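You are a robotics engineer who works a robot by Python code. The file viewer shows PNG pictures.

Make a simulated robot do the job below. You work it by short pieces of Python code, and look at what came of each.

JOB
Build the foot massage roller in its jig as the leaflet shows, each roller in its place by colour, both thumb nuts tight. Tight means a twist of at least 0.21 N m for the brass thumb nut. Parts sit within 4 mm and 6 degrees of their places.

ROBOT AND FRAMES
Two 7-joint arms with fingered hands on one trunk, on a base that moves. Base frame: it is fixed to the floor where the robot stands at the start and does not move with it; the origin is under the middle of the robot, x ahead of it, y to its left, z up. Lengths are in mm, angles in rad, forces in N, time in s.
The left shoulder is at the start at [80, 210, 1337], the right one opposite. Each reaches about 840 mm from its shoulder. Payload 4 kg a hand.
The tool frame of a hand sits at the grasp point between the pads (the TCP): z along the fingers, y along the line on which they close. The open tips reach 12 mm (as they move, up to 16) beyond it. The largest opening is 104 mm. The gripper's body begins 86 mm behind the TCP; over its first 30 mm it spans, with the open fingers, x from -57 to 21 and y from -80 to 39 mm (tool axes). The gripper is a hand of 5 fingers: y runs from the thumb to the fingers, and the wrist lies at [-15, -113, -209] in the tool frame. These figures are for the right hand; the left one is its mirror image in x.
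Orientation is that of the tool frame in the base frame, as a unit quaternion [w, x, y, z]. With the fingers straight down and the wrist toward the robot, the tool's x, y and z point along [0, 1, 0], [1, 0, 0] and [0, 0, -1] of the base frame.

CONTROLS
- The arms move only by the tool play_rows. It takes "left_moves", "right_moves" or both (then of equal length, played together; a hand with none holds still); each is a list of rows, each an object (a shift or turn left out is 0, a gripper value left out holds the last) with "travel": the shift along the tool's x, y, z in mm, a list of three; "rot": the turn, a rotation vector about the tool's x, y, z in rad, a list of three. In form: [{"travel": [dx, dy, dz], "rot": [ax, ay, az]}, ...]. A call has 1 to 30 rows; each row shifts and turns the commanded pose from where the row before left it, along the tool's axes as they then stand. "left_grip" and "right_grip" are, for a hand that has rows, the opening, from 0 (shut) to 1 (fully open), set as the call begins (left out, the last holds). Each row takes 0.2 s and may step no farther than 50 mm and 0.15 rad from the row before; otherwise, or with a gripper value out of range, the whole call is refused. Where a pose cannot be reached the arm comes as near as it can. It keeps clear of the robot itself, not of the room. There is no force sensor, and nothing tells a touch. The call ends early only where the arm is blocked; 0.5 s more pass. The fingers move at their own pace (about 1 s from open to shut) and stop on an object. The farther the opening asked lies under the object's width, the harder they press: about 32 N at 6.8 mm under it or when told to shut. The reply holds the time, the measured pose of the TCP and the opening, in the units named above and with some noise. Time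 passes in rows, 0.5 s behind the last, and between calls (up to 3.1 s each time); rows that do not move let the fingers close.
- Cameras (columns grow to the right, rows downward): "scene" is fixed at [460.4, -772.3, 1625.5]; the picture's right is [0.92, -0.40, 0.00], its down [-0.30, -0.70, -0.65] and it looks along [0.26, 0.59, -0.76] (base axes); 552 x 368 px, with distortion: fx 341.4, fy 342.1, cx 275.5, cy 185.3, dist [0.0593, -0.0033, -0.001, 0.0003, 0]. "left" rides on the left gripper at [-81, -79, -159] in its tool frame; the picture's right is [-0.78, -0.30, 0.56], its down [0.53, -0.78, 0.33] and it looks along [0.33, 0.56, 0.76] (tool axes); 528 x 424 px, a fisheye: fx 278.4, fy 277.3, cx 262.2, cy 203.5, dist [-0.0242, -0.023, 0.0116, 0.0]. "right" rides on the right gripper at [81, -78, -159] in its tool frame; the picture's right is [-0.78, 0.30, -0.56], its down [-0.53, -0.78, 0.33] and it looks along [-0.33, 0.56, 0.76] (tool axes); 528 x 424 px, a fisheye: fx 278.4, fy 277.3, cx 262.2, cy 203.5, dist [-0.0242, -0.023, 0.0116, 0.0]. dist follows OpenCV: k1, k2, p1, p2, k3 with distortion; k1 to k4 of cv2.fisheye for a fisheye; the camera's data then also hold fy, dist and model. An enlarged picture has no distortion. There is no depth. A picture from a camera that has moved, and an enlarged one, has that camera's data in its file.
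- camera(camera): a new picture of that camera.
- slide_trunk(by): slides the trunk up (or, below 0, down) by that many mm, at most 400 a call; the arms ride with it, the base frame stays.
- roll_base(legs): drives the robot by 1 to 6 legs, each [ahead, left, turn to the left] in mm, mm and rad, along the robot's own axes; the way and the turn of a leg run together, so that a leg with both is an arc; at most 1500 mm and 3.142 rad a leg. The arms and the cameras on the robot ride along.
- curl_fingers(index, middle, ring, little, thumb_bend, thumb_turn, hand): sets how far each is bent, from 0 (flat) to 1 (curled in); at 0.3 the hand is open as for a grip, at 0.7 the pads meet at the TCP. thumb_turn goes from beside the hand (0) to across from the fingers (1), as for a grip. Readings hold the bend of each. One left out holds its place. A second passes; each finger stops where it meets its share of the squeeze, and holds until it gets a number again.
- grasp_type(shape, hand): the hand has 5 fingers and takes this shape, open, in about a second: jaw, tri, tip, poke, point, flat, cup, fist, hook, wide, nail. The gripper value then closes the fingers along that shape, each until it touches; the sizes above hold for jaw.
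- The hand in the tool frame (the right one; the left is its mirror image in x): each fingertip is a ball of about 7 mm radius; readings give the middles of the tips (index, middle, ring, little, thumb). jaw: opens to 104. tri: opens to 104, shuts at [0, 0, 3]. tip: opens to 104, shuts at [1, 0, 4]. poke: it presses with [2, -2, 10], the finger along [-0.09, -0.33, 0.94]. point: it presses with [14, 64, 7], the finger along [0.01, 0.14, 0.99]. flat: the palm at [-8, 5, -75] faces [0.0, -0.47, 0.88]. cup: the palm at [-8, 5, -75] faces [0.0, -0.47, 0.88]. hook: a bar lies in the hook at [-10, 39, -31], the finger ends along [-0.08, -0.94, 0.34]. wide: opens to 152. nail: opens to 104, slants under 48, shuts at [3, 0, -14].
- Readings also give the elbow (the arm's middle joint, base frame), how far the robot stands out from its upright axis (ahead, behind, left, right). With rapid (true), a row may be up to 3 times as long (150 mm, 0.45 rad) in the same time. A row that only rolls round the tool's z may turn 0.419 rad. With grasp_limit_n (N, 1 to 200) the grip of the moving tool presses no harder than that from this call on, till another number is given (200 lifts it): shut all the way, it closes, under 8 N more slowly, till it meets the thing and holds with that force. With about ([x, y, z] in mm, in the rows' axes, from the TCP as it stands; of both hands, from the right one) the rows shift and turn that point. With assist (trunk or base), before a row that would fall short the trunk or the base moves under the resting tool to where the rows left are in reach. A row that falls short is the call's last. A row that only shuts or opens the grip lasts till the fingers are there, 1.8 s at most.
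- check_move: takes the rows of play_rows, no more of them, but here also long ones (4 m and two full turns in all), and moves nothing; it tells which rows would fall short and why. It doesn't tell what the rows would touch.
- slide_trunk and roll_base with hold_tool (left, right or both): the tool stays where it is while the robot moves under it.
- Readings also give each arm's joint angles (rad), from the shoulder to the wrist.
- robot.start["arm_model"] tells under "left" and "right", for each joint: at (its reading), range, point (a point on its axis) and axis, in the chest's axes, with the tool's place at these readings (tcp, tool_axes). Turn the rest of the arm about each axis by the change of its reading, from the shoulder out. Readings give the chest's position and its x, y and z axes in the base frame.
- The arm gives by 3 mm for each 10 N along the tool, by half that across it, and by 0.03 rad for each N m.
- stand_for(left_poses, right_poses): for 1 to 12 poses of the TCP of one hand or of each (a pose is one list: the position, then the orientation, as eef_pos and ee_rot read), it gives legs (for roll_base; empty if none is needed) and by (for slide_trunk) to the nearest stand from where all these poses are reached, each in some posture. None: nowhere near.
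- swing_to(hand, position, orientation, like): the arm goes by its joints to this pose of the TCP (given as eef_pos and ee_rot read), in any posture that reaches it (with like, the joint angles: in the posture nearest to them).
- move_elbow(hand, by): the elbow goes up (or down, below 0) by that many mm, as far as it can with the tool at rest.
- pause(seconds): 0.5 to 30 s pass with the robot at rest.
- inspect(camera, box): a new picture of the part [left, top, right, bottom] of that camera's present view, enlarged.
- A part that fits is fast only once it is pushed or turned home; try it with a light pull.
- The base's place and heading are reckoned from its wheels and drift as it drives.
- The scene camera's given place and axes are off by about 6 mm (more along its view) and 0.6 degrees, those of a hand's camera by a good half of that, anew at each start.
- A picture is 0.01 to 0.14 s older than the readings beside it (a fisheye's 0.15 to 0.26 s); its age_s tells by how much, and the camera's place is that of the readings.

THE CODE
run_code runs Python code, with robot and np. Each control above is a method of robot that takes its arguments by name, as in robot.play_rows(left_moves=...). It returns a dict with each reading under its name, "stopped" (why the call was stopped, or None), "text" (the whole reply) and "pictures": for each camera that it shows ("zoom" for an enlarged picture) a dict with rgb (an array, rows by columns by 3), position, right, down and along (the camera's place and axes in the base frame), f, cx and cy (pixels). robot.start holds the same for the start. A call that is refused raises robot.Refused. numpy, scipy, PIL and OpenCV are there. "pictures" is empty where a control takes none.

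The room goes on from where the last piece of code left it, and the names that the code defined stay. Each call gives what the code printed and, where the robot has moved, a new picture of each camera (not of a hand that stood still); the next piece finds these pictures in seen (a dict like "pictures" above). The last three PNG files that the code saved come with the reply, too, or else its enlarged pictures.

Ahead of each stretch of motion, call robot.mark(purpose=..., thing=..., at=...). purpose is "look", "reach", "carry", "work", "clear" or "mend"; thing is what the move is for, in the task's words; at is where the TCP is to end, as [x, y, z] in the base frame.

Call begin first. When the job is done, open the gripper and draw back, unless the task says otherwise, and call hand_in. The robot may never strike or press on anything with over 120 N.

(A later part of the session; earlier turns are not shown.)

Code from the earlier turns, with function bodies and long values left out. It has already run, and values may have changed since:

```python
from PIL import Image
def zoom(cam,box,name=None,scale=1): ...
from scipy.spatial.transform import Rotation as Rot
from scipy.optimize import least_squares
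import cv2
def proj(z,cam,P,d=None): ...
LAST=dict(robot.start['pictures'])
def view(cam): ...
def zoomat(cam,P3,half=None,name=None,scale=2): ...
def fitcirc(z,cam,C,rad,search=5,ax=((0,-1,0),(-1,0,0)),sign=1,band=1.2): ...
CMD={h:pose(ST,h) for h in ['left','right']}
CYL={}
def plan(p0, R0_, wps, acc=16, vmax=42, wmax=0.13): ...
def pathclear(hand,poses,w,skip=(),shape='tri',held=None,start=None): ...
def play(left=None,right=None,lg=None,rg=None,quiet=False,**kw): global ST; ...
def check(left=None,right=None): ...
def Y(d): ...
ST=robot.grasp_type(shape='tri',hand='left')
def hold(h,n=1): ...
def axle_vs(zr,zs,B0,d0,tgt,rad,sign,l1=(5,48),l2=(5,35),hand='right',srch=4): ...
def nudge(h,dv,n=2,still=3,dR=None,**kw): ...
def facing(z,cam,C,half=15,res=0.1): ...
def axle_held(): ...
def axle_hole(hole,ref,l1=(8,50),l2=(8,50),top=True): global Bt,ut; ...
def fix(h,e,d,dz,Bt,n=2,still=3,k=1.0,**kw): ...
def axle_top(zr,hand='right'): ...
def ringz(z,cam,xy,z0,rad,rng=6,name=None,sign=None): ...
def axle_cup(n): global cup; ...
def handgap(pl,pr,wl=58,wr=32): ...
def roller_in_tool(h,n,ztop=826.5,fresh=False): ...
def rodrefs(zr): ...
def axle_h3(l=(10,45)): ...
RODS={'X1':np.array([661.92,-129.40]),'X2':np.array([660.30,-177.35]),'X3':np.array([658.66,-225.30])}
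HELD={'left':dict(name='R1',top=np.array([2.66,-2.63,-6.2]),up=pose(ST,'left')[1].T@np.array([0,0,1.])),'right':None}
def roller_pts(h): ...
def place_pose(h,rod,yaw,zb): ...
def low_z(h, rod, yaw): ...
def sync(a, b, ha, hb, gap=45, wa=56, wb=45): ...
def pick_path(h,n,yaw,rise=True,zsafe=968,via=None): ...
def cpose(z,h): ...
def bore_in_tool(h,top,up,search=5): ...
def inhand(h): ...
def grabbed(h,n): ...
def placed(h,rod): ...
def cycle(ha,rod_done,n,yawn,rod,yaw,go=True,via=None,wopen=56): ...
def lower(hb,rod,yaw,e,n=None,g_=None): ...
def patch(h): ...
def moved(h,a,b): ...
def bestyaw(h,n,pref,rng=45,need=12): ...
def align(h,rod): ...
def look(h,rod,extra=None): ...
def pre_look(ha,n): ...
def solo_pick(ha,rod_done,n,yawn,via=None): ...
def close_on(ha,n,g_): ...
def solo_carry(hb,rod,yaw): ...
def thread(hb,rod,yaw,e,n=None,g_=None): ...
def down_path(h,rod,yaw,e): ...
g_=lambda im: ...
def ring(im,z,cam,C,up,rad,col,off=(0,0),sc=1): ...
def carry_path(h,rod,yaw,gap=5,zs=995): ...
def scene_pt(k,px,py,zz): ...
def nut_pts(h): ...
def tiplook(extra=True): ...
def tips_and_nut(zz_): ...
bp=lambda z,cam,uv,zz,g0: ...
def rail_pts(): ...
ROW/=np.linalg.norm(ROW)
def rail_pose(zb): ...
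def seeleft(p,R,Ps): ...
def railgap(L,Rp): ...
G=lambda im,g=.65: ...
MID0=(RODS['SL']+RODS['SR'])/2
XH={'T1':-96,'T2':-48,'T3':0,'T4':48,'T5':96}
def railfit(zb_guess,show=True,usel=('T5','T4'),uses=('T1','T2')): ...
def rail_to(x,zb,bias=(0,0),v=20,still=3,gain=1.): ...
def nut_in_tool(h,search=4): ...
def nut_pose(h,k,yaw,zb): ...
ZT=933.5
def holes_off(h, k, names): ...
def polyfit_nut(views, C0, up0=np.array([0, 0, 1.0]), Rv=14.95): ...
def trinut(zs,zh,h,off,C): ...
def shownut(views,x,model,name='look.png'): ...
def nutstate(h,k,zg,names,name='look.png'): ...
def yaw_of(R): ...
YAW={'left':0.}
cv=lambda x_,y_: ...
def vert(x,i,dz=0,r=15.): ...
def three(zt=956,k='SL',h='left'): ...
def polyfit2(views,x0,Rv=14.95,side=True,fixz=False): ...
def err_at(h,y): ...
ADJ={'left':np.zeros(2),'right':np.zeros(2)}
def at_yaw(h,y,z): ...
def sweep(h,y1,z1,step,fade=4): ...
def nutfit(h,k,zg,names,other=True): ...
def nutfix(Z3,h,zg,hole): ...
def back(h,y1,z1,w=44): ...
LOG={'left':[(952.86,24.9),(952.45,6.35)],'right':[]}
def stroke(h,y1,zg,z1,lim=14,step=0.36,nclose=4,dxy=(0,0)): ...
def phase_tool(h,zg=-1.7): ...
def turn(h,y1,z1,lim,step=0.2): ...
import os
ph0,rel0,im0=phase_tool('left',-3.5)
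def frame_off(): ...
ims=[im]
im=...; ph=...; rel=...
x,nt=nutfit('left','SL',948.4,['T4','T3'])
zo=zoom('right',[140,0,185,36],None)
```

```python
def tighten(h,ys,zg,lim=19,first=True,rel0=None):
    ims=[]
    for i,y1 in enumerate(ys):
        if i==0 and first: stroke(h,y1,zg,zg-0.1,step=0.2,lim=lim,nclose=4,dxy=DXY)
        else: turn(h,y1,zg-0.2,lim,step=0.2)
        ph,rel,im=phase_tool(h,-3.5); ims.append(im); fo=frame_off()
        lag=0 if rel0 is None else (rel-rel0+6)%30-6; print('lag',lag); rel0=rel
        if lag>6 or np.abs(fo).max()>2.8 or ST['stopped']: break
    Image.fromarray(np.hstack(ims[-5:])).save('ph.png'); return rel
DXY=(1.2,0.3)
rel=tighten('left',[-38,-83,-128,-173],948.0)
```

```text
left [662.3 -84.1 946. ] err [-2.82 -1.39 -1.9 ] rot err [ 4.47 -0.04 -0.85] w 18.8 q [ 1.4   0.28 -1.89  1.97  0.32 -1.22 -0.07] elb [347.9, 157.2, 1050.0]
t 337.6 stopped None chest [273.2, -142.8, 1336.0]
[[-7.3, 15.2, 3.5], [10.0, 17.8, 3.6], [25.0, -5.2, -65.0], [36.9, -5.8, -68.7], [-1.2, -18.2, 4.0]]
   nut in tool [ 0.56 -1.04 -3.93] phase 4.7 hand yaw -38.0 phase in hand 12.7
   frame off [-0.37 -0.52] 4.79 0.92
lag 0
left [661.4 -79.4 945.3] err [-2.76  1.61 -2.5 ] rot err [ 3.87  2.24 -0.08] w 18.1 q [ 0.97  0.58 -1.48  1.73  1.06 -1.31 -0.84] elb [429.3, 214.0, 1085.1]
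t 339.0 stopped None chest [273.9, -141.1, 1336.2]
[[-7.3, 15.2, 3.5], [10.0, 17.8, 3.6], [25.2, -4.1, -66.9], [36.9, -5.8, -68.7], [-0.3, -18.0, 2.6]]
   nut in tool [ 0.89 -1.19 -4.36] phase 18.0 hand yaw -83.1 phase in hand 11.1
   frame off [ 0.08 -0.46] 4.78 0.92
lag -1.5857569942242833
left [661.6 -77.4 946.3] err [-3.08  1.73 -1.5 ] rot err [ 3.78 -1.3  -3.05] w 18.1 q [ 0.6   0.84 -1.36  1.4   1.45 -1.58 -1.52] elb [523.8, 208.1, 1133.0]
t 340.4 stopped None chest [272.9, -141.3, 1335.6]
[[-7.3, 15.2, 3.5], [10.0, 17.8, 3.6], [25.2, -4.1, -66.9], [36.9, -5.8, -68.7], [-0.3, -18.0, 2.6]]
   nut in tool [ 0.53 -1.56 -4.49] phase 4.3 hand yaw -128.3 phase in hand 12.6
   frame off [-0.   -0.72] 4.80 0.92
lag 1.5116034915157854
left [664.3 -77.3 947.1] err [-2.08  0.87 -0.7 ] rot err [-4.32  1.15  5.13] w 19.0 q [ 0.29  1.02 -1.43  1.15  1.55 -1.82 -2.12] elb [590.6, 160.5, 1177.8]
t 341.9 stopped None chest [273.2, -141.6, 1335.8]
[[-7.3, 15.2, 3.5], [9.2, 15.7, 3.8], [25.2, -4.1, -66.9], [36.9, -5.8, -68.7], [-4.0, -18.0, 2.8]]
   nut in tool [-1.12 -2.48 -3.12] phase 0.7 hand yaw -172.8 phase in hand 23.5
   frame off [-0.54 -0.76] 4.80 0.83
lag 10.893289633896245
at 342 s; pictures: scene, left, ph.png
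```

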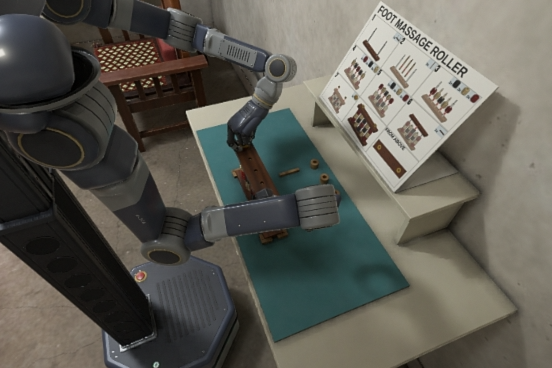

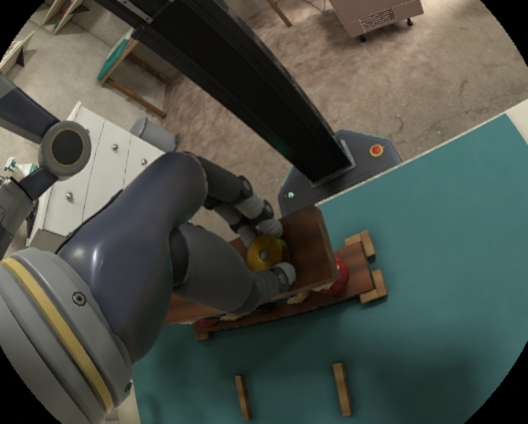

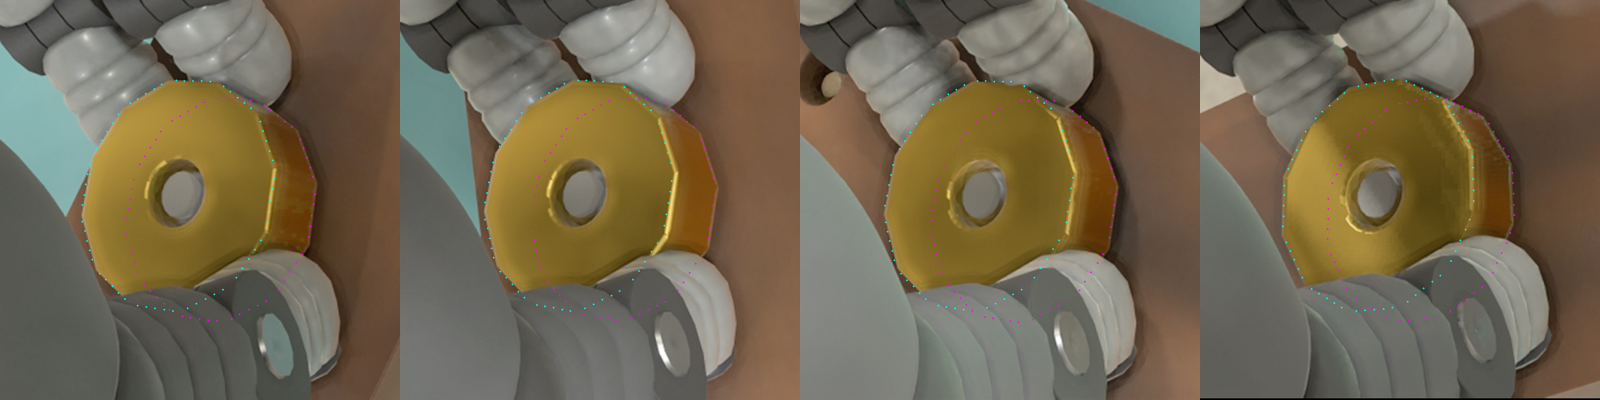

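```python
ph0=0.7
turn('left',-189,947.8,19,step=0.1); print(ST['left_bend'],ST['left_joint angles'])
ph,rel,im=phase_tool('left',-3.5); fo=frame_off(); print('nut turned',(ph0-ph)%30)
Z3=three(948)
```

```text
left [663.5 -77.9 946.1] err [-3.59  0.28 -1.7 ] rot err [1.52 1.3  7.01] w 19.3 q [ 0.21  1.11 -1.54  1.11  1.6  -1.85 -2.33] elb [613.7, 141.8, 1204.5]
t 343.2 stopped None chest [273.3, -141.4, 1335.6]
[[-9.3, 15.1, 3.6], [9.0, 18.3, 3.7], [25.2, -4.1, -66.9], [36.9, -5.8, -68.7], [-4.1, -17.3, 4.1]]
[0.64, 0.62, 1.0, 1.0, 0.62, 1.0] [0.208, 1.108, -1.545, 1.108, 1.602, -1.848, -2.327]
   nut in tool [-0.55 -2.19 -3.8 ] phase 19.7 hand yaw 171.4 phase in hand 28.3
   frame off [-1.79 -0.58] 4.83 0.92
nut turned 11.016029247713927
at 343 s; pictures: scene, left, ph.png, look.png
```

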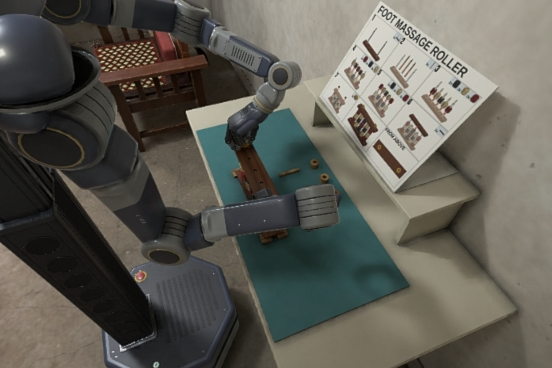

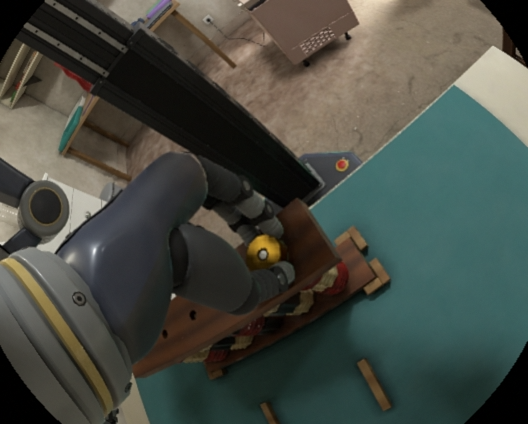

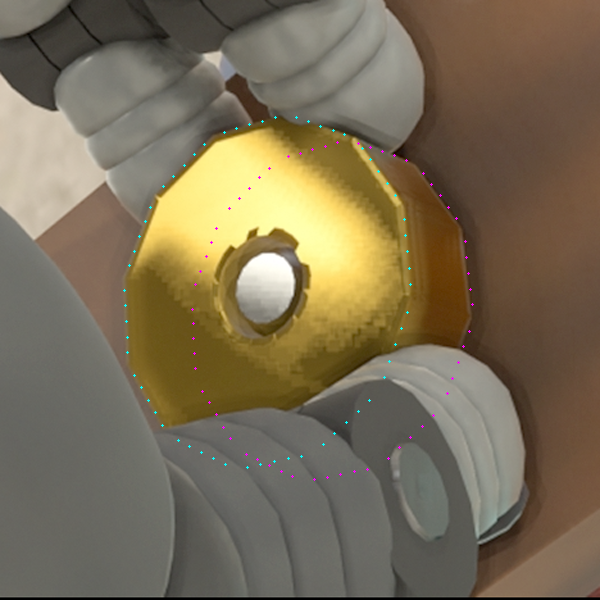

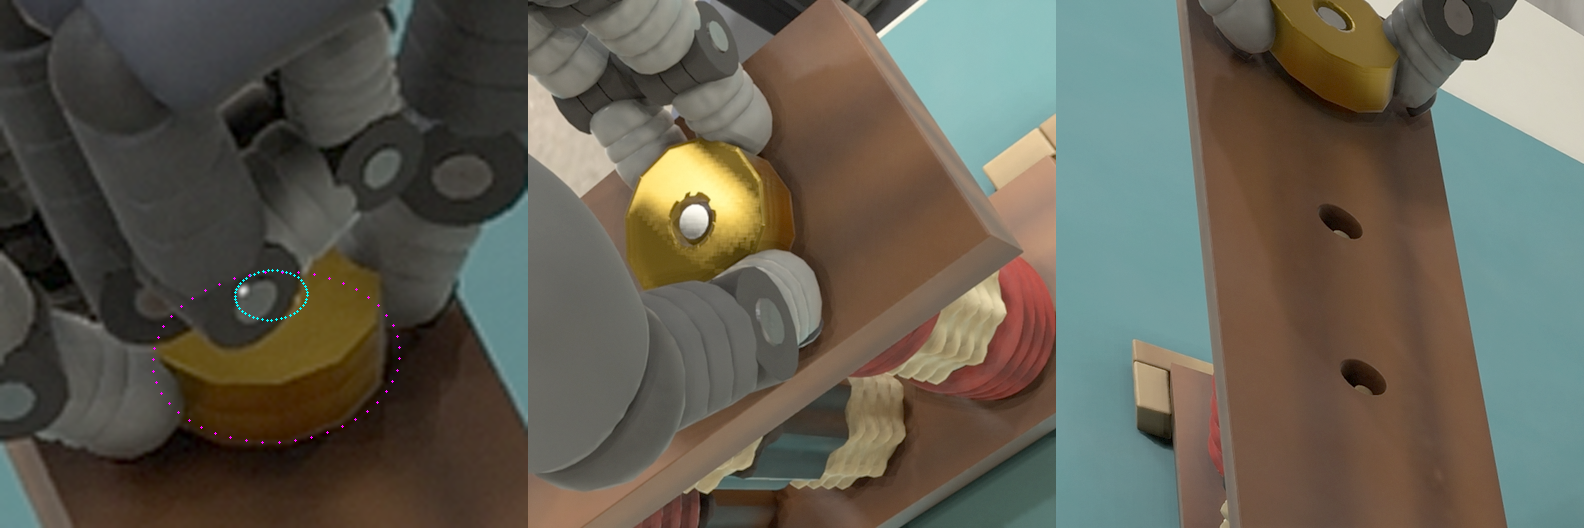

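```python
ADJ['left']=ADJ['left']+[1.3,0.0]
ph0=ph; check(left=sweep('left',-207,947.8,0.1))
turn('left',-207,947.8,21,step=0.1); print(ST['left_bend'],ST['left_joint angles'])
ph,rel,im=phase_tool('left',-3.5); fo=frame_off(); print('nut turned',(ph0-ph)%30)
Z3=three(948); x=nutfix(Z3,'left',948,'T4'); os.replace('look.png','fit.png'); Z3=three(948)
```

```text
every row is in reach
left fingertips at the last pose, as now bent (base frame): [[656.0, -63.0, 942.0], [646.0, -78.0, 942.0], [658.0, -102.0, 1012.0], [654.0, -114.0, 1016.0], [683.0, -82.0, 943.0]]
left [666.3 -72.3 946.9] err [-2.85  6.13 -0.9 ] rot err [8.91 0.77 5.98] w 18.0 q [ 0.13  1.2  -1.69  1.1   1.63 -1.86 -2.56] elb [625.2, 121.5, 1225.9]
t 344.8 stopped None chest [274.6, -140.1, 1336.0]
[[-8.2, 7.0, 1.6], [8.0, 21.2, 4.6], [25.2, -4.1, -66.9], [36.9, -5.8, -68.7], [-0.9, -12.5, 0.1]]
[0.71, 0.59, 1.0, 1.0, 0.63, 1.0] [0.126, 1.201, -1.691, 1.103, 1.63, -1.857, -2.555]
   nut in tool [ 1.55 -2.27 -3.54] phase 28.5 hand yaw 153.3 phase in hand 25.2
   frame off [-5.75  0.1 ] 4.85 0.94
nut turned 21.199325666783388
hole [-3.38  3.04] (np.float64(4.62973862173971), np.float64(0.2638888888888889)) (np.float64(4.871876212216344), np.float64(0.8333333333333334))
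nut top [662.52 -78.61 946.81] off rod [-1.37  3.14] tilt [-11.96  -8.34] phase 21.338537874448313
at 345 s; pictures: scene, left, ph.png, fit.png, look.png
```

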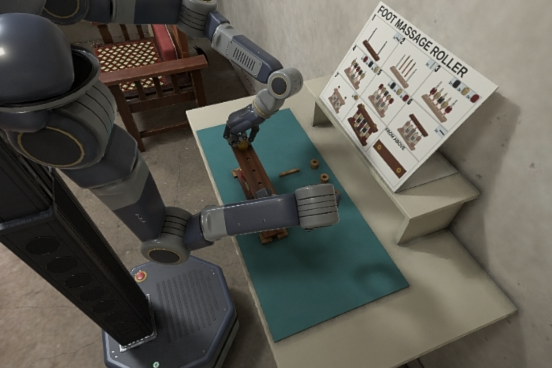

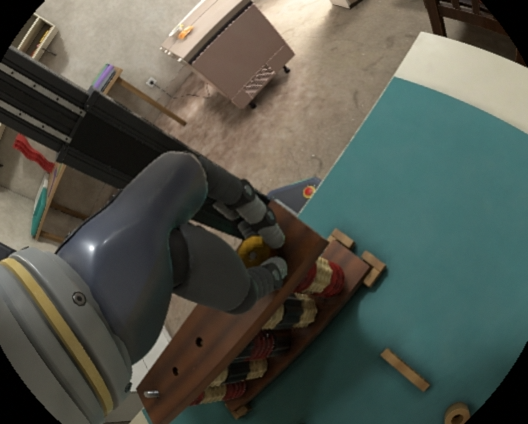

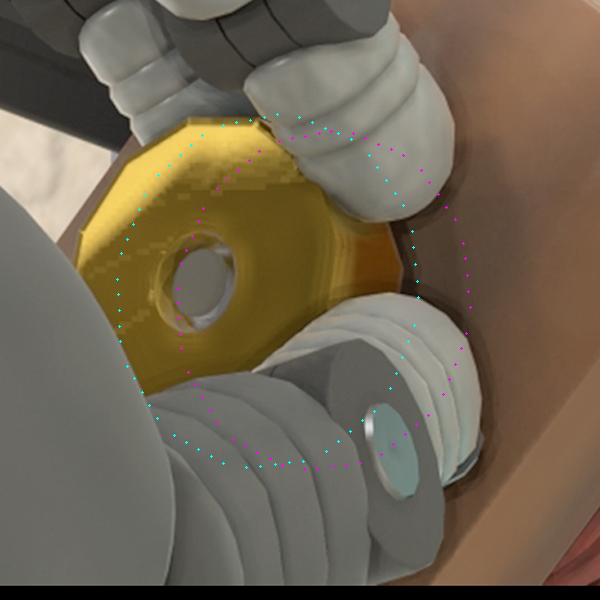

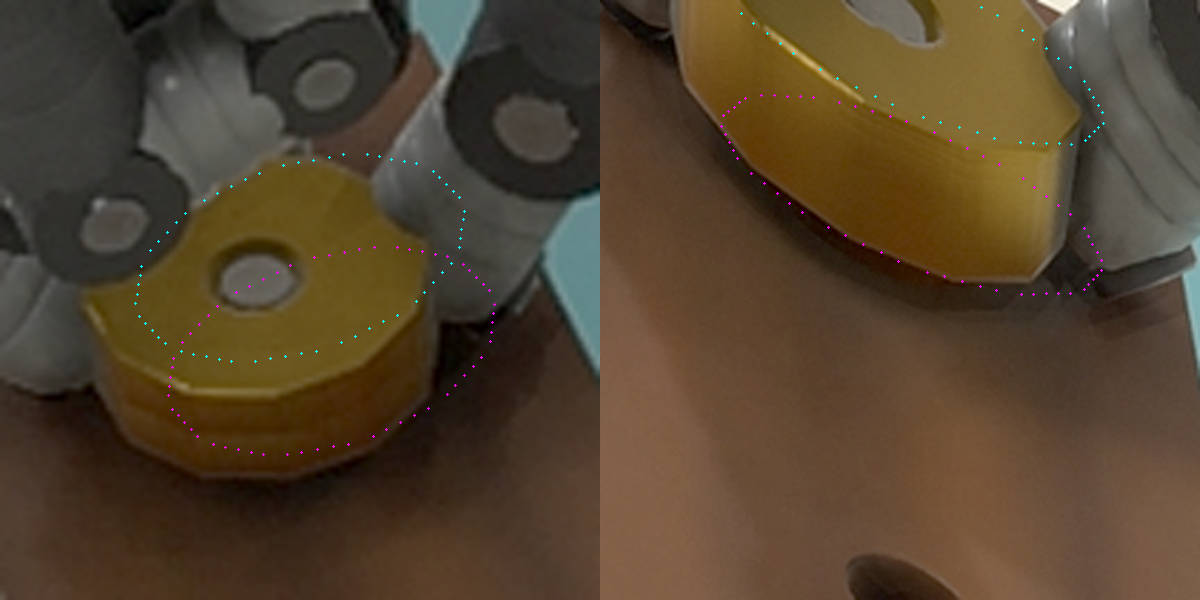

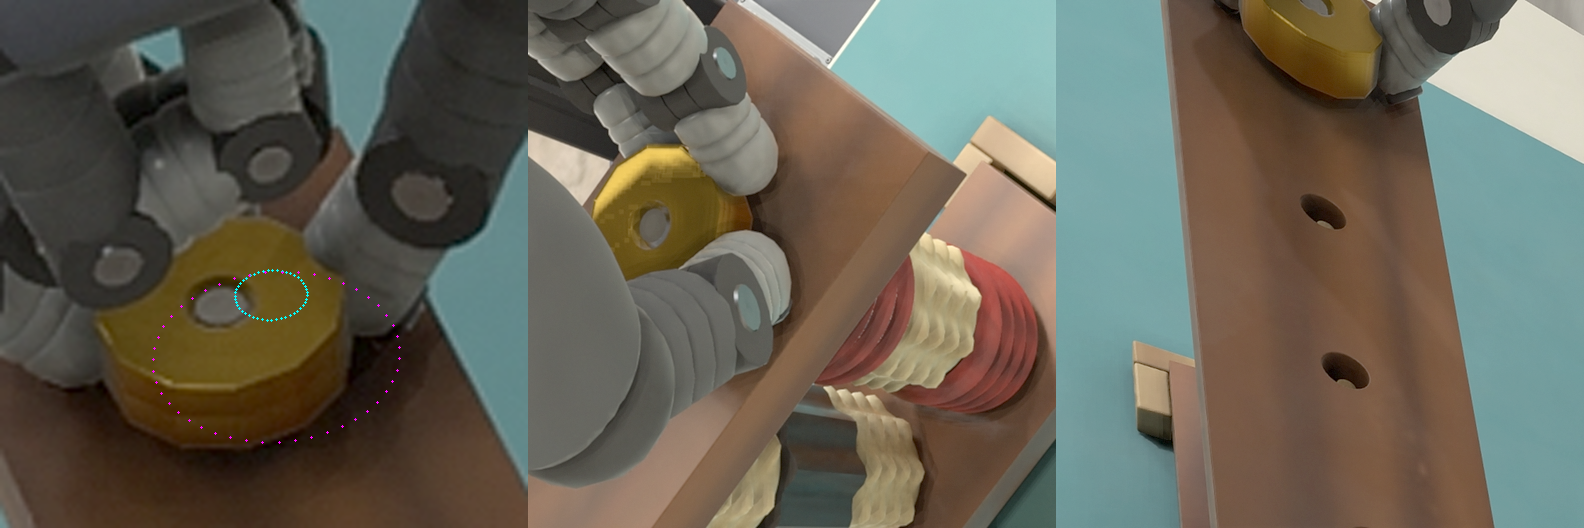

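```python
robot.mark(purpose='clear',thing='brass thumb nut',at=[float(a) for a in CMD['left'][0]])
play(left=hold('left',3),lg=46); print(ST['left_fingertips'])
fo=frame_off(); ph,rel,im=phase_tool('left',-3.5)
Z3=three(948); x=nutfix(Z3,'left',948,'T4'); os.replace('look.png','fit.png'); Z3=three(948)
```

```text
left [665.3 -78.6 946. ] err [-3.85 -0.17 -1.8 ] rot err [ 4.45  0.38 -3.97] w 46.5 q [ 0.12  1.2  -1.69  1.1   1.63 -1.85 -2.56] elb [624.6, 118.9, 1228.1]
t 346.4 stopped None chest [275.8, -141.2, 1336.3]
[[-9.1, 30.5, 4.3], [9.1, 31.6, 4.1], [25.6, -7.3, -55.6], [36.1, -8.5, -62.3], [0.2, -30.6, 2.9]]
   frame off [-0.11 -0.73] 4.82 0.92
   nut in tool [-2.04 -2.88 -2.73] phase 28.3 hand yaw 152.8 phase in hand 25.5
hole [-0.39 -0.7 ] (np.float64(4.832121700650732), np.float64(0.8611111111111112)) (np.float64(4.798699272426875), np.float64(0.8194444444444444))
nut top [663.76 -82.83 948.99] off rod [-0.13 -1.08] tilt [-0.54 -0.37] phase 17.283397119248736
at 346 s; pictures: scene, left, ph.png, fit.png, look.png
```

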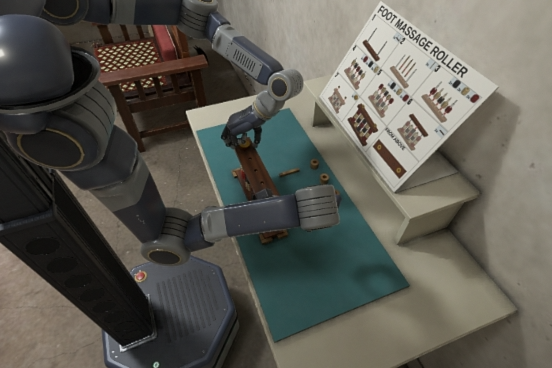

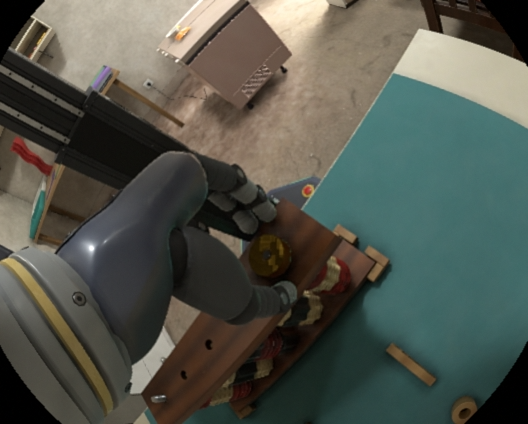

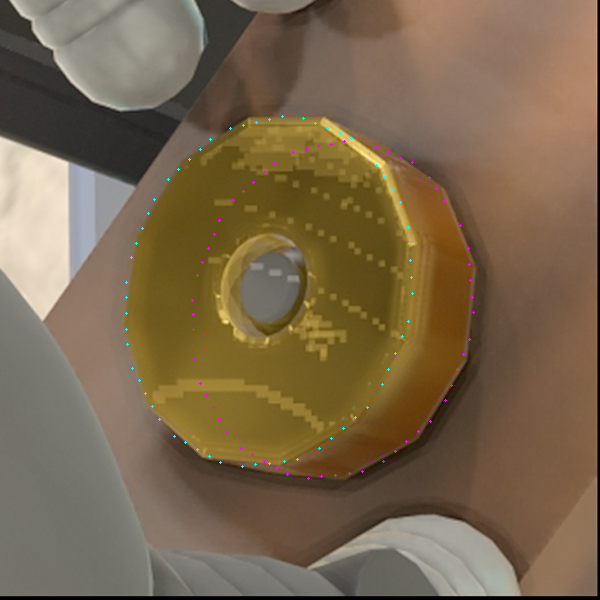

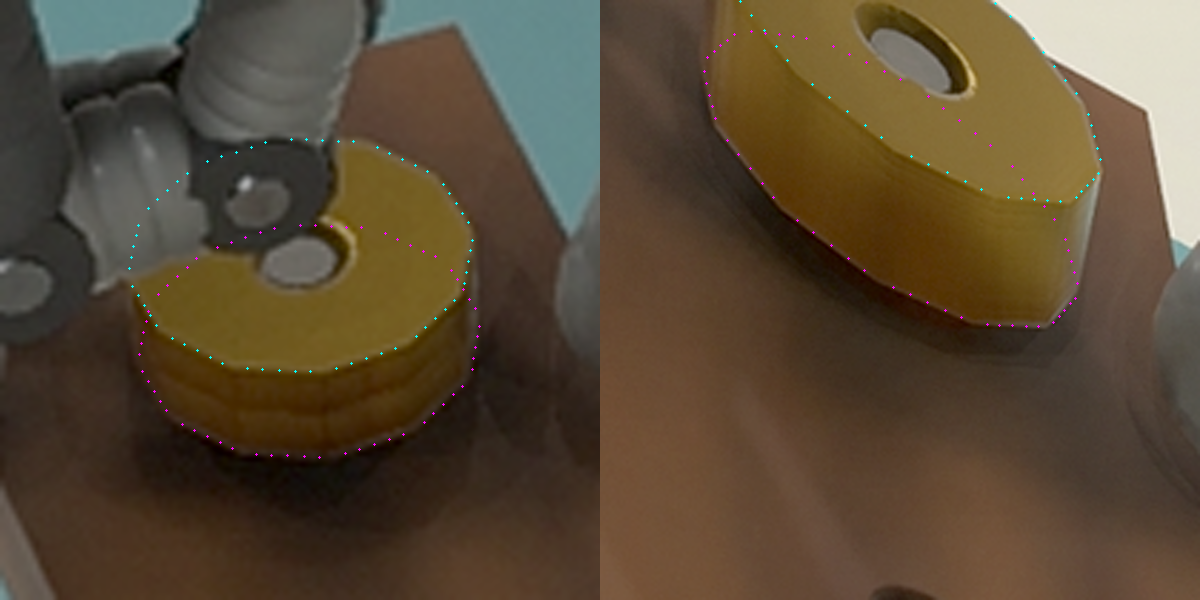

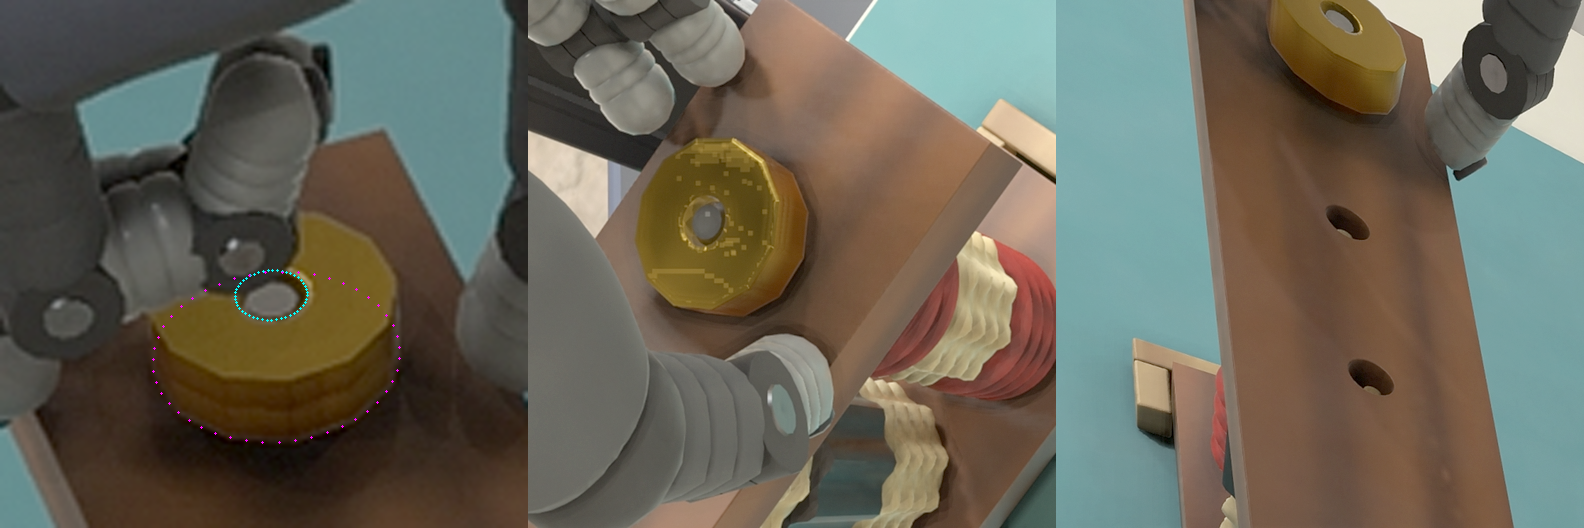

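```python
ADJ['left']=np.array([1.3,-1.0])
back('left',6,947.9,46)
x,nt=nutfit('left','SL',948.0,['T4','T3']); LOG['left'].append((round(x[2],2),round(np.degrees(x[5])%30,1))); print(LOG['left'][-3:])
```

```text
left [664.5 -85.7 946.4] err [-3.46 -1.66 -1.5 ] rot err [ 2.53  5.8  -2.82] w 45.9 q [ 1.1   0.13 -1.83  1.94 -0.35 -1.48  0.83] elb [355.9, 116.9, 1039.8]
t 350.1 stopped None chest [272.0, -142.0, 1336.6]
   T4 scene [-0.45 -0.73] 4.79 0.86 left [-0.99 -1.54] 4.77 1.00
   T3 scene [-0.14 -0.71] 4.78 0.88 left [-0.8  -1.09] 4.75 1.00
nut top [663.77 -82.91 948.72] off rod [-0.12 -1.16] tilt/phase [-0.56 -0.11 16.78] in tool [ 0.7  -0.35 -3.2 ] true-cmd [-3.79  0.48 -2.39]
[(np.float64(949.03), np.float64(19.5)), (np.float64(948.57), np.float64(14.0)), (np.float64(948.72), np.float64(16.8))]
at 350 s; pictures: scene, left, look.png
```

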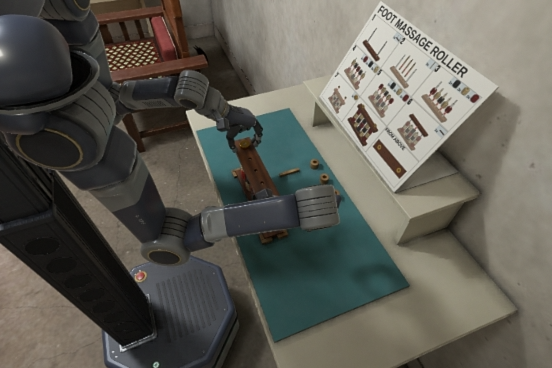

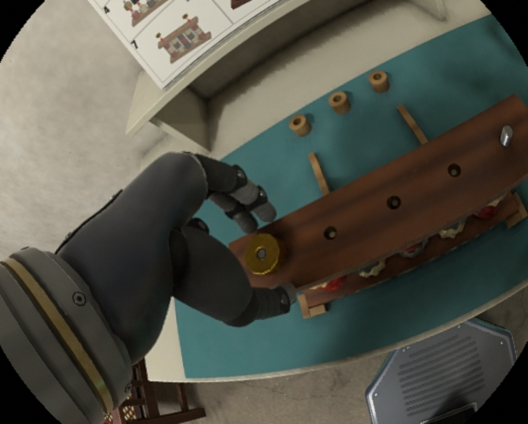

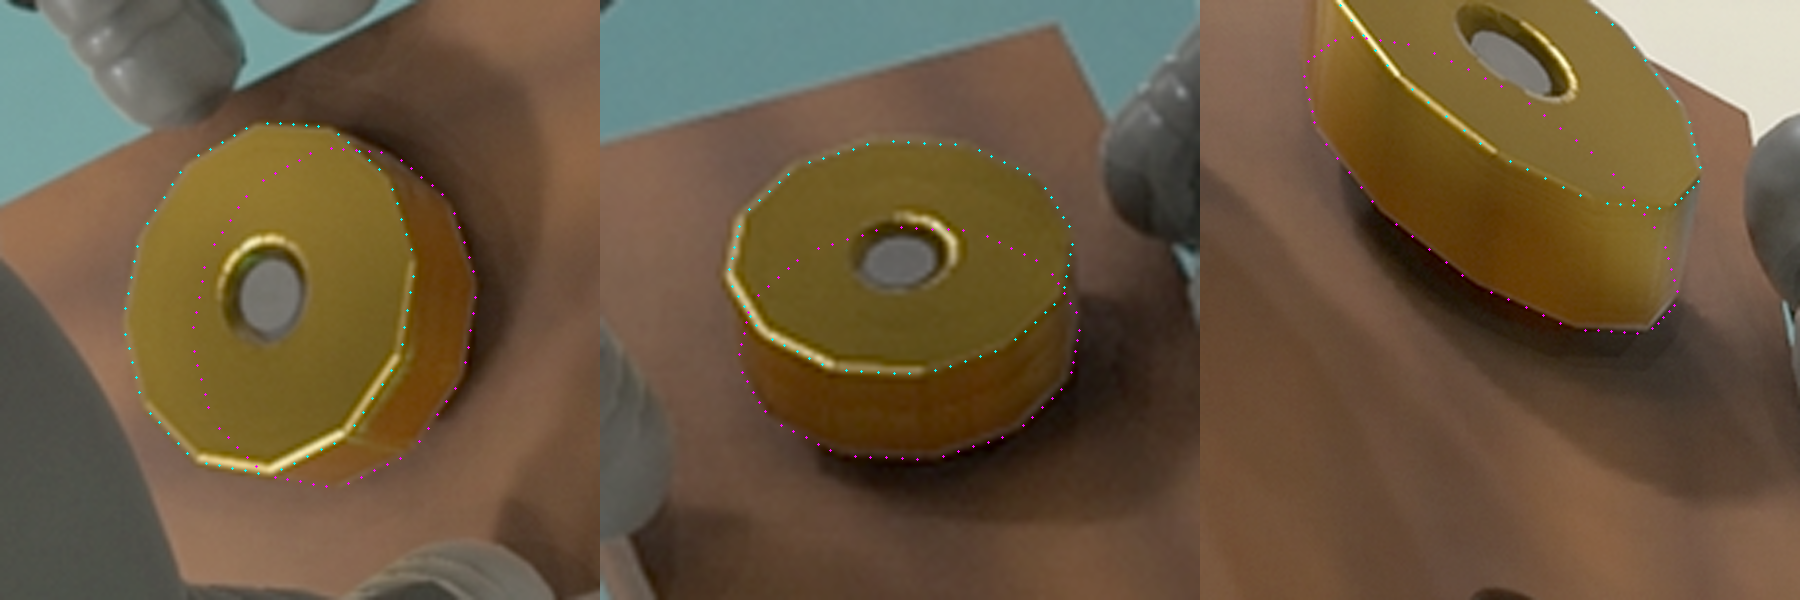

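```python
h='left'; pc,Rc=CMD[h]; d=Rc@[2.4,1.5,0]; ADJ[h]=ADJ[h]+d[:2]; pg=pc+d
robot.mark(purpose='work',thing='brass thumb nut',at=[float(a) for a in pg])
play(left=[(pg,Rc)]*4,lg=12,grasp_limit_n=200); print(ST['left_fingertips'])
def scene_phase(h,k,zg=948.1,show=None):
    view('scene'); zs=zoomat('scene',np.r_[RODS[k],945]+(-1 if k=='SL' else 1)*ROW*25,46); n='T4' if k=='SL' else 'T2'; C=np.r_[MID0,ZT]+XH[n]*ROW; a=fitcirc(zs,'scene',C,4.8,7); fo=a[0][:2]-C[:2]
    V=[(zs,'scene',np.zeros(3))]; x,model=polyfit2(V,[np.r_[RODS[k]+fo+[.3,0],zg,0,0]]); shownut(V,x,model,'ph.png')
    print('   scene: frame off',fo,'phase %.1f'%(np.degrees(x[5])%30),'tilt',np.degrees(x[3:5])); return np.degrees(x[5])%30,np.array(Image.open('ph.png').resize((400,400)))
ph,rel,im=phase_tool(h,-3.5); ps_,ims_=scene_phase(h,'SL'); Image.fromarray(np.hstack([im,ims_])).save('ph.png')
BG=[view('left')]
```

```text
left [665.5 -83.1 947.4] err [-3.7  -1.61 -0.5 ] rot err [1.19 4.31 0.  ] w 16.2 q [ 1.11  0.15 -1.84  1.95 -0.34 -1.48  0.83] elb [354.9, 119.3, 1040.7]
t 352.1 stopped None chest [273.1, -142.8, 1335.7]
[[-10.0, 15.3, 3.6], [9.7, 17.2, 4.0], [25.3, -6.5, -64.7], [36.5, -6.2, -70.3], [-1.1, -17.7, 3.6]]
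   nut in tool [-1.47 -1.7  -3.79] phase 16.4 hand yaw 5.7 phase in hand 10.7
   scene: frame off [-0.56 -0.6 ] phase 19.3 tilt [2.61 1.02]
at 352 s; pictures: scene, left, ph.png
```

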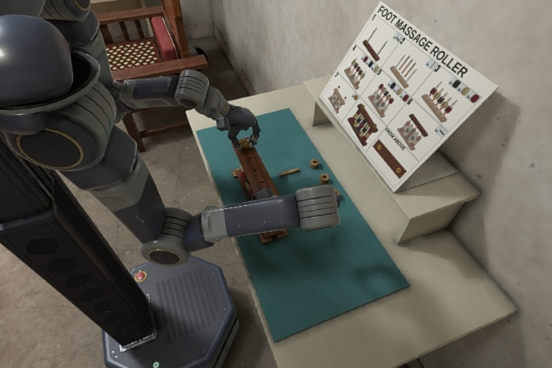

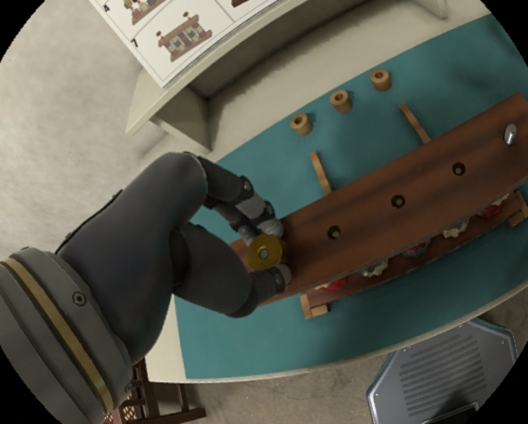

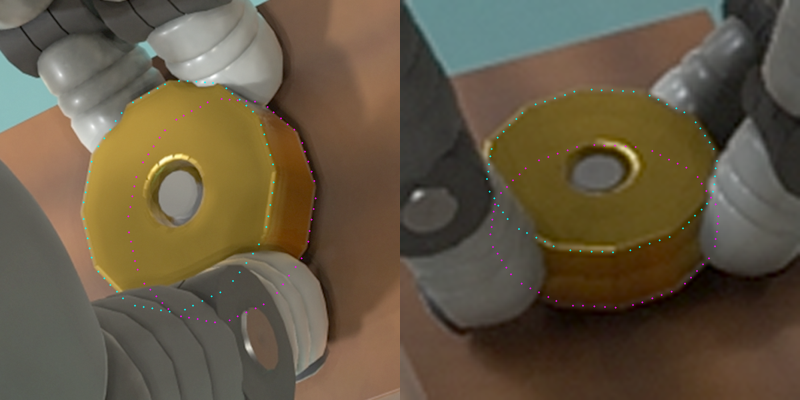

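```python
def twist(h,k,y1,z):
    ps=sweep(h,y1,z,0.1); robot.mark(purpose='work',thing='brass thumb nut',at=[float(a) for a in ps[-1][0]])
    play(**{h:ps+[ps[-1]]}); YAW[h]=y1; print(ST[h+'_fingertips'])
    ph,rel,im=phase_tool(h,-3.5); ps_,ims_=scene_phase(h,k); Image.fromarray(np.hstack([im,ims_])).save('ph.png')
    z=view(h); p,R=cpose(z,h); print('   camera rot err',Rot.from_matrix(R@CMD[h][1].T).as_rotvec()*1000); BG.append(z)
twist('left','SL',-14,947.9)
```

```text
left [663.2 -80.7 944.8] err [-5.11  0.73 -3.1 ] rot err [-1.23  1.58  6.16] w 17.0 q [ 1.18  0.39 -1.94  1.99 -0.01 -1.3   0.66] elb [381.5, 186.5, 1060.8]
t 353.8 stopped None chest [273.0, -143.0, 1335.7]
[[-10.0, 13.5, 3.2], [9.7, 17.2, 4.0], [24.9, -5.6, -65.9], [37.1, -4.9, -71.1], [-6.3, -16.1, 1.9]]
   nut in tool [-1.88 -1.46 -4.06] phase 16.8 hand yaw -13.8 phase in hand 0.6
   scene: frame off [-1.04 -0.02] phase 18.8 tilt [-2.03 -2.4 ]
   camera rot err [-0.9   1.4   3.95]
at 354 s; pictures: scene, left, ph.png
```

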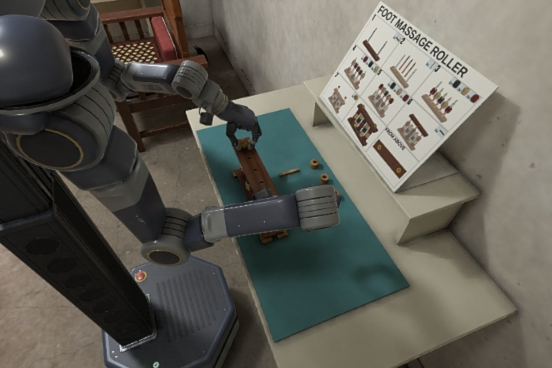

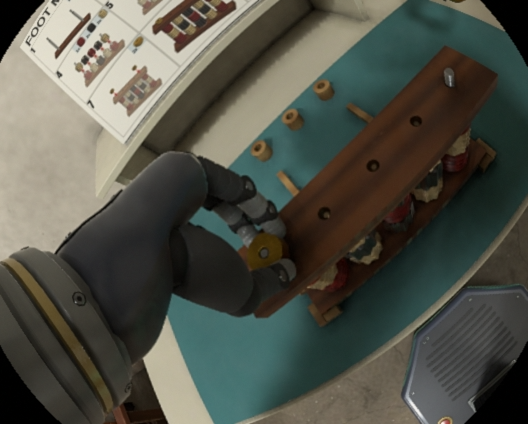

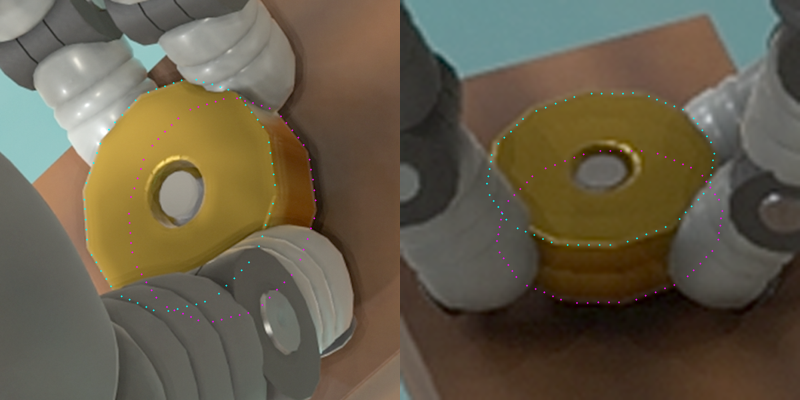

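```python
twist('left','SL',-22,947.9); os.replace('ph.png','ph1.png')
BOXES=[[20,100,120,200],[300,20,420,140],[400,250,520,370],[180,320,280,420],[420,20,520,120]]
def snaps(h):
    view(h); return [LAST[h]]+[zoom(h,b,None) for b in (BOXES if h=='left' else [[528-b[2],b[1],528-b[0],b[3]] for b in BOXES])]
S1=snaps('left'); q1=ST['left_joint angles']
robot.mark(purpose='clear',thing='brass thumb nut',at=[float(a) for a in CMD['left'][0]])
play(left=hold('left',3),lg=44); S2=snaps('left'); print(q1,ST['left_joint angles'])
ph,rel,im=phase_tool('left',-3.5); ps_,ims_=scene_phase('left','SL')
Image.fromarray(cv2.resize(np.vstack([np.hstack([s['rgb'] for s in S[1:]]) for S in (S1,S2)]),None,fx=.6,fy=.6,interpolation=cv2.INTER_AREA)).save('look.png')
```

```text
left [663.  -80.6 944.9] err [-4.98  0.72 -3.  ] rot err [ 0.    0.   11.37] w 17.2 q [ 1.2   0.46 -1.93  2.    0.12 -1.24  0.53] elb [389.4, 200.9, 1071.7]
t 354.8 stopped None chest [273.0, -142.8, 1335.4]
[[-10.0, 13.5, 3.2], [9.7, 17.2, 4.0], [24.9, -5.6, -65.9], [37.1, -4.9, -71.1], [-5.9, -16.9, 1.0]]
   nut in tool [-0.87 -1.39 -3.61] phase 9.7 hand yaw -21.4 phase in hand 1.1
   scene: frame off [-0.87  0.21] phase 15.3 tilt [ 2.79 -2.87]
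   camera rot err [-0.04  0.15 10.67]
left [663.6 -80.  946.3] err [-4.38  1.32 -1.6 ] rot err [ 1.66  1.12 -0.28] w 45.1 q [ 1.2   0.46 -1.93  2.    0.13 -1.23  0.52] elb [386.0, 206.9, 1070.2]
t 356.6 stopped None chest [272.4, -141.0, 1336.6]
[1.196, 0.456, -1.934, 1.995, 0.117, -1.236, 0.534] [1.196, 0.464, -1.93, 1.997, 0.134, -1.23, 0.518]
   nut in tool [-2.43 -0.79 -3.66] phase 14.2 hand yaw -22.2 phase in hand 6.3
   scene: frame off [-0.83  0.19] phase 13.9 tilt [-0.6 -0.3]
at 357 s; pictures: scene, left, ph1.png, ph.png, look.png
```

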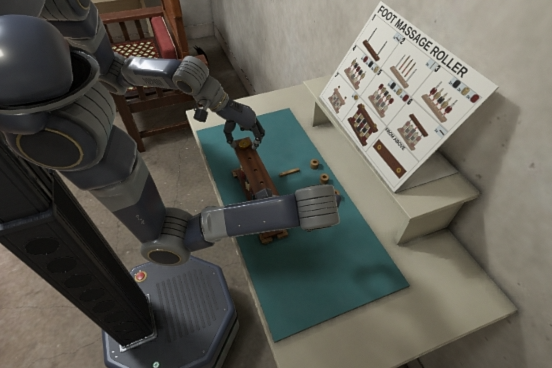

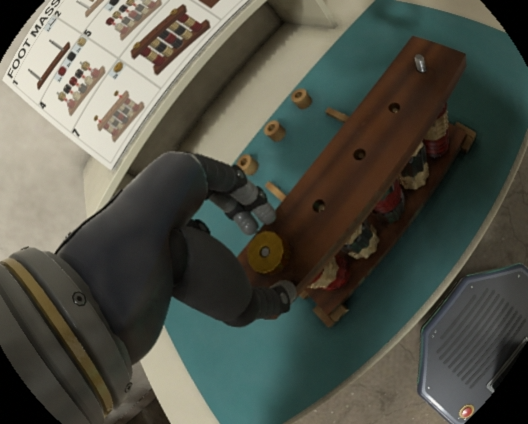

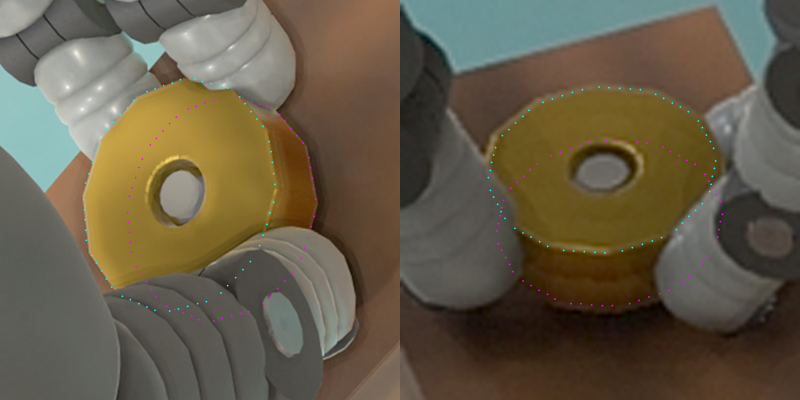

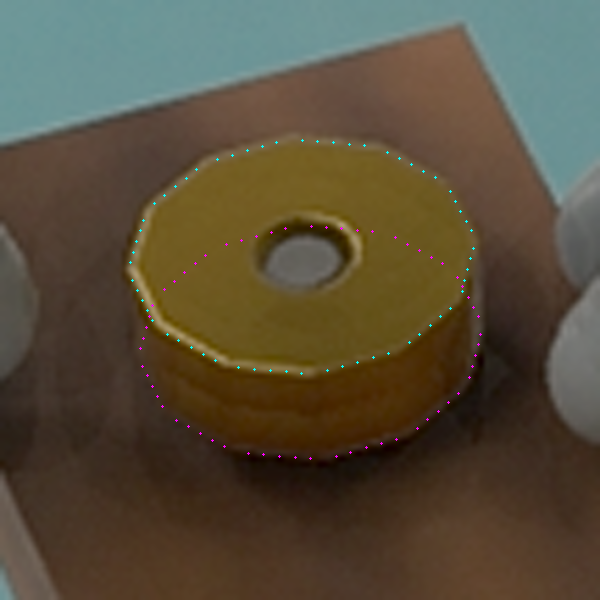

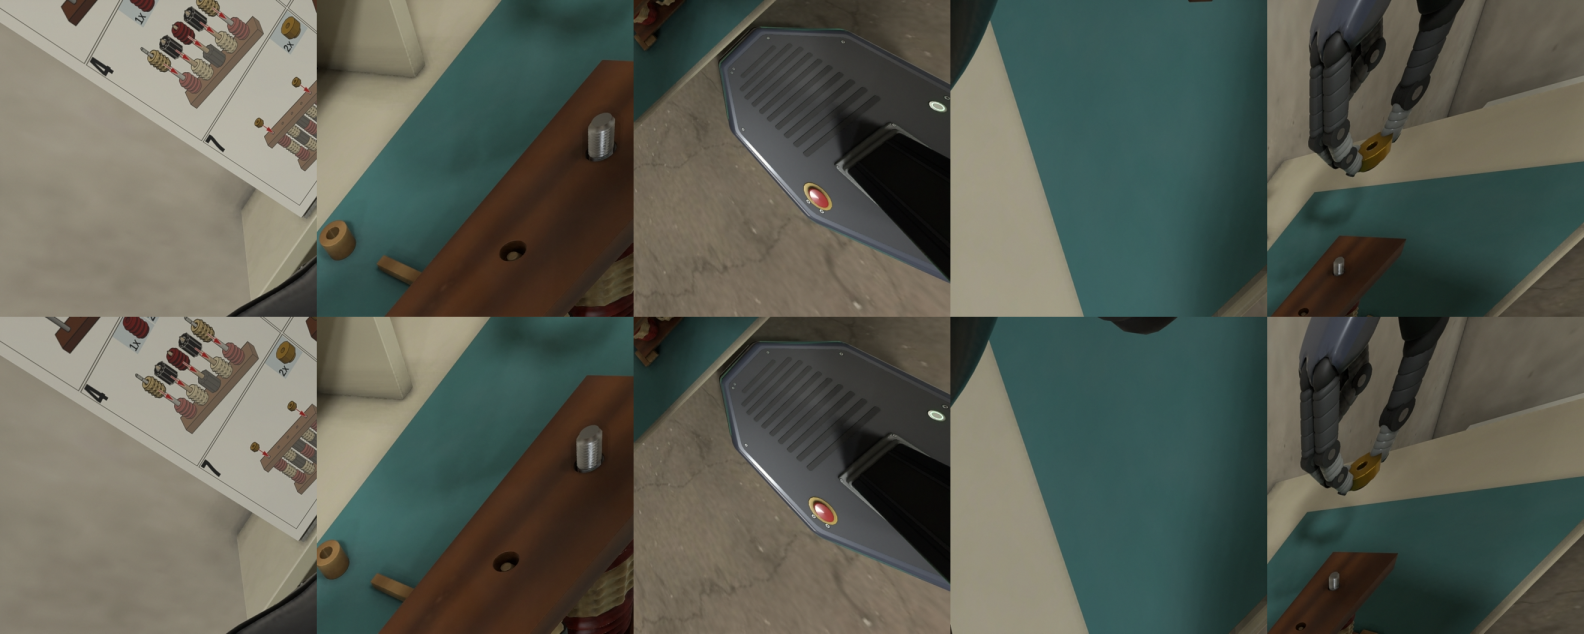

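```python
def springback(h,S1,S2):
    a=cv2.cvtColor(G(S1[0]['rgb']),cv2.COLOR_RGB2GRAY); b=cv2.cvtColor(G(S2[0]['rgb']),cv2.COLOR_RGB2GRAY); z=S1[0]
    pts=cv2.goodFeaturesToTrack(a,500,0.004,6); q,st,er=cv2.calcOpticalFlowPyrLK(a,b,pts,None,winSize=(15,15),maxLevel=2); pts=pts[:,0]; q=q[:,0]
    o=np.array(z['position']); X=[];U=[]; leafN=None
    for u,v,s in zip(pts,q,st[:,0]):
        if not s or np.linalg.norm(u-v)<0.6 or np.linalg.norm(u-[262,205])>265: continue
        g=least_squares(lambda w:proj(z,h,o+np.r_[w,-300])-u,(np.array(z['along'])*300/-z['along'][2])[:2])
        if g.cost>1e-3: continue
        d=np.r_[g.x,-300]; Pt=o+d*(790.5-o[2])/d[2]; Ps=o+d*(962-o[2])/d[2]; Pr=o+d*(933-o[2])/d[2]
        if Pt[0]<545: Pt=o+d*(100-o[2])/d[2]
        elif Ps[0]>945 and abs(Ps[1]+190)<260: Pt=o+d*(1040-o[2])/d[2]
        elif min(Pr[0],Pt[0])<700 and max(Pr[0],Pt[0])>620 and -330<Pt[1]<-30 or (620<Pr[0]<700 and -330<Pr[1]<-30): continue
        X.append(Pt);U.append(v)
    X=np.array(X);U=np.array(U); p,R=cpose(z,h)
    f=lambda x:(proj(z,h,(X-p-x[3:])@Rot.from_rotvec(x[:3]/1000).as_matrix()+p)-U).ravel()
    s=least_squares(f,np.zeros(6),loss='cauchy',f_scale=.15); print(len(X),'points; turn mrad',s.x[:3],'shift',s.x[3:],'median px',np.median(np.abs(s.fun)),'-> %.2f N m'%(-s.x[2]/30)); return s.x
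springback('left',S1,S2);
```

```text
243 points; turn mrad [  0.52   0.28 -18.52] shift [0.14 0.08 0.12] median px 0.4223761083571276 -> 0.62 N m
at 357 s; pictures: none, as the robot has not moved
```

```python
HELD['left']=None; CYL['N1']=(RODS['SL'].copy(),15,933,948.5)
Q=[np.r_[RODS['SR'],950],np.r_[RODS['X3'],933.5],np.r_[RODS['SL'],948]]
for wp,wy in [([720,30,1000],-55),([725,10,1000],-60),([730,-10,1005],-65)]:
    o,uv=seeleft(np.array(wp,float),Y(wy),Q); print(wp,wy,np.round(o),uv,[round(handgap((np.array(wp,float),Y(wy)),(np.r_[RODS['SR'],950],Y(y)),44,44)) for y in (-30,20,170)])
WL=(np.array([725,10,1000.]),Y(-60)); pl,Rl=CMD['left']
pa=plan(pl,Rl,[(pl+[0,0,42],Rl,30,20),(WL[0],WL[1],40)],acc=12)
view('right'); HELD['right']['top'],_=nut_in_tool('right'); NH=15.0
pr,Rr=CMD['right']; t,Rn=nut_pose('right','SR',20,952.5); t=t+[0.8,1.2,0]
pb=hold('right',2)+plan(pr,Rr,[(np.array([688,-335,980.]),Y(35),36,30),(t+[0,0,11],Rn,28,8),(t,Rn,10)],acc=12)
n=max(len(pa),len(pb)); A=pa+[pa[-1]]*(n-len(pa))
print(pathclear('left',pa,44,skip=['SLt']),pathclear('right',pb,22,held=nut_pts('right')),min(handgap(a,b,44,22) for a,b in zip(A,pb)))
robot.mark(purpose='carry',thing='brass thumb nut',at=[float(a) for a in t])
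play(left=pa,right=pb+[pb[-1]]*3); YAW['right']=20
view('left'); print(proj(LAST['left'],'left',np.r_[RODS['SR'],950]),proj(LAST['left'],'left',np.r_[RODS['X3'],933.5]))
```

```text
[720, 30, 1000] -55 [ 609.   48. 1159.] [[372.0, 20.0], [378.0, 51.0], [373.0, 144.0]] [157, 225, 209]
[725, 10, 1000] -60 [ 616.   37. 1159.] [[358.0, 29.0], [366.0, 61.0], [369.0, 159.0]] [141, 206, 188]
[730, -10, 1005] -65 [ 623.   27. 1164.] [[348.0, 41.0], [358.0, 74.0], [369.0, 177.0]] [126, 187, 166]
right nut in tool [ 3.38 -5.18 -1.38] r 4.31 inl 0.99
[('N1', 2.5), ('toprail', 4.5), ('SLr', 24.1), ('SL', 27.0)] [('SRt', 4.6), ('toprail', 18.4), ('SR', 34.4), ('SRr', 37.0)] 203.24941415356253
left [721.5  10.3 997.6] err [-3.5  0.3 -2.4] rot err [ 0.    0.   -1.62] w 45.1 q [ 1.12  0.87 -1.49  1.76  1.2  -1.18 -0.54] elb [432.6, 282.5, 1142.5]
right [ 663.5 -274.9  965.7] err [-0.34 -1.45 -0.42] rot err [2.79 0.49 0.77] w 11.4 q [-0.01 -0.12 -0.09  2.09  0.15 -1.34 -0.24] elb [292.7, -355.7, 1042.7]
t 360.3 stopped None chest [273.0, -140.5, 1335.6]
[354.37  27.49] [361.88  58.92]
at 360 s; pictures: scene, right, left, 1100_zoom.png
```

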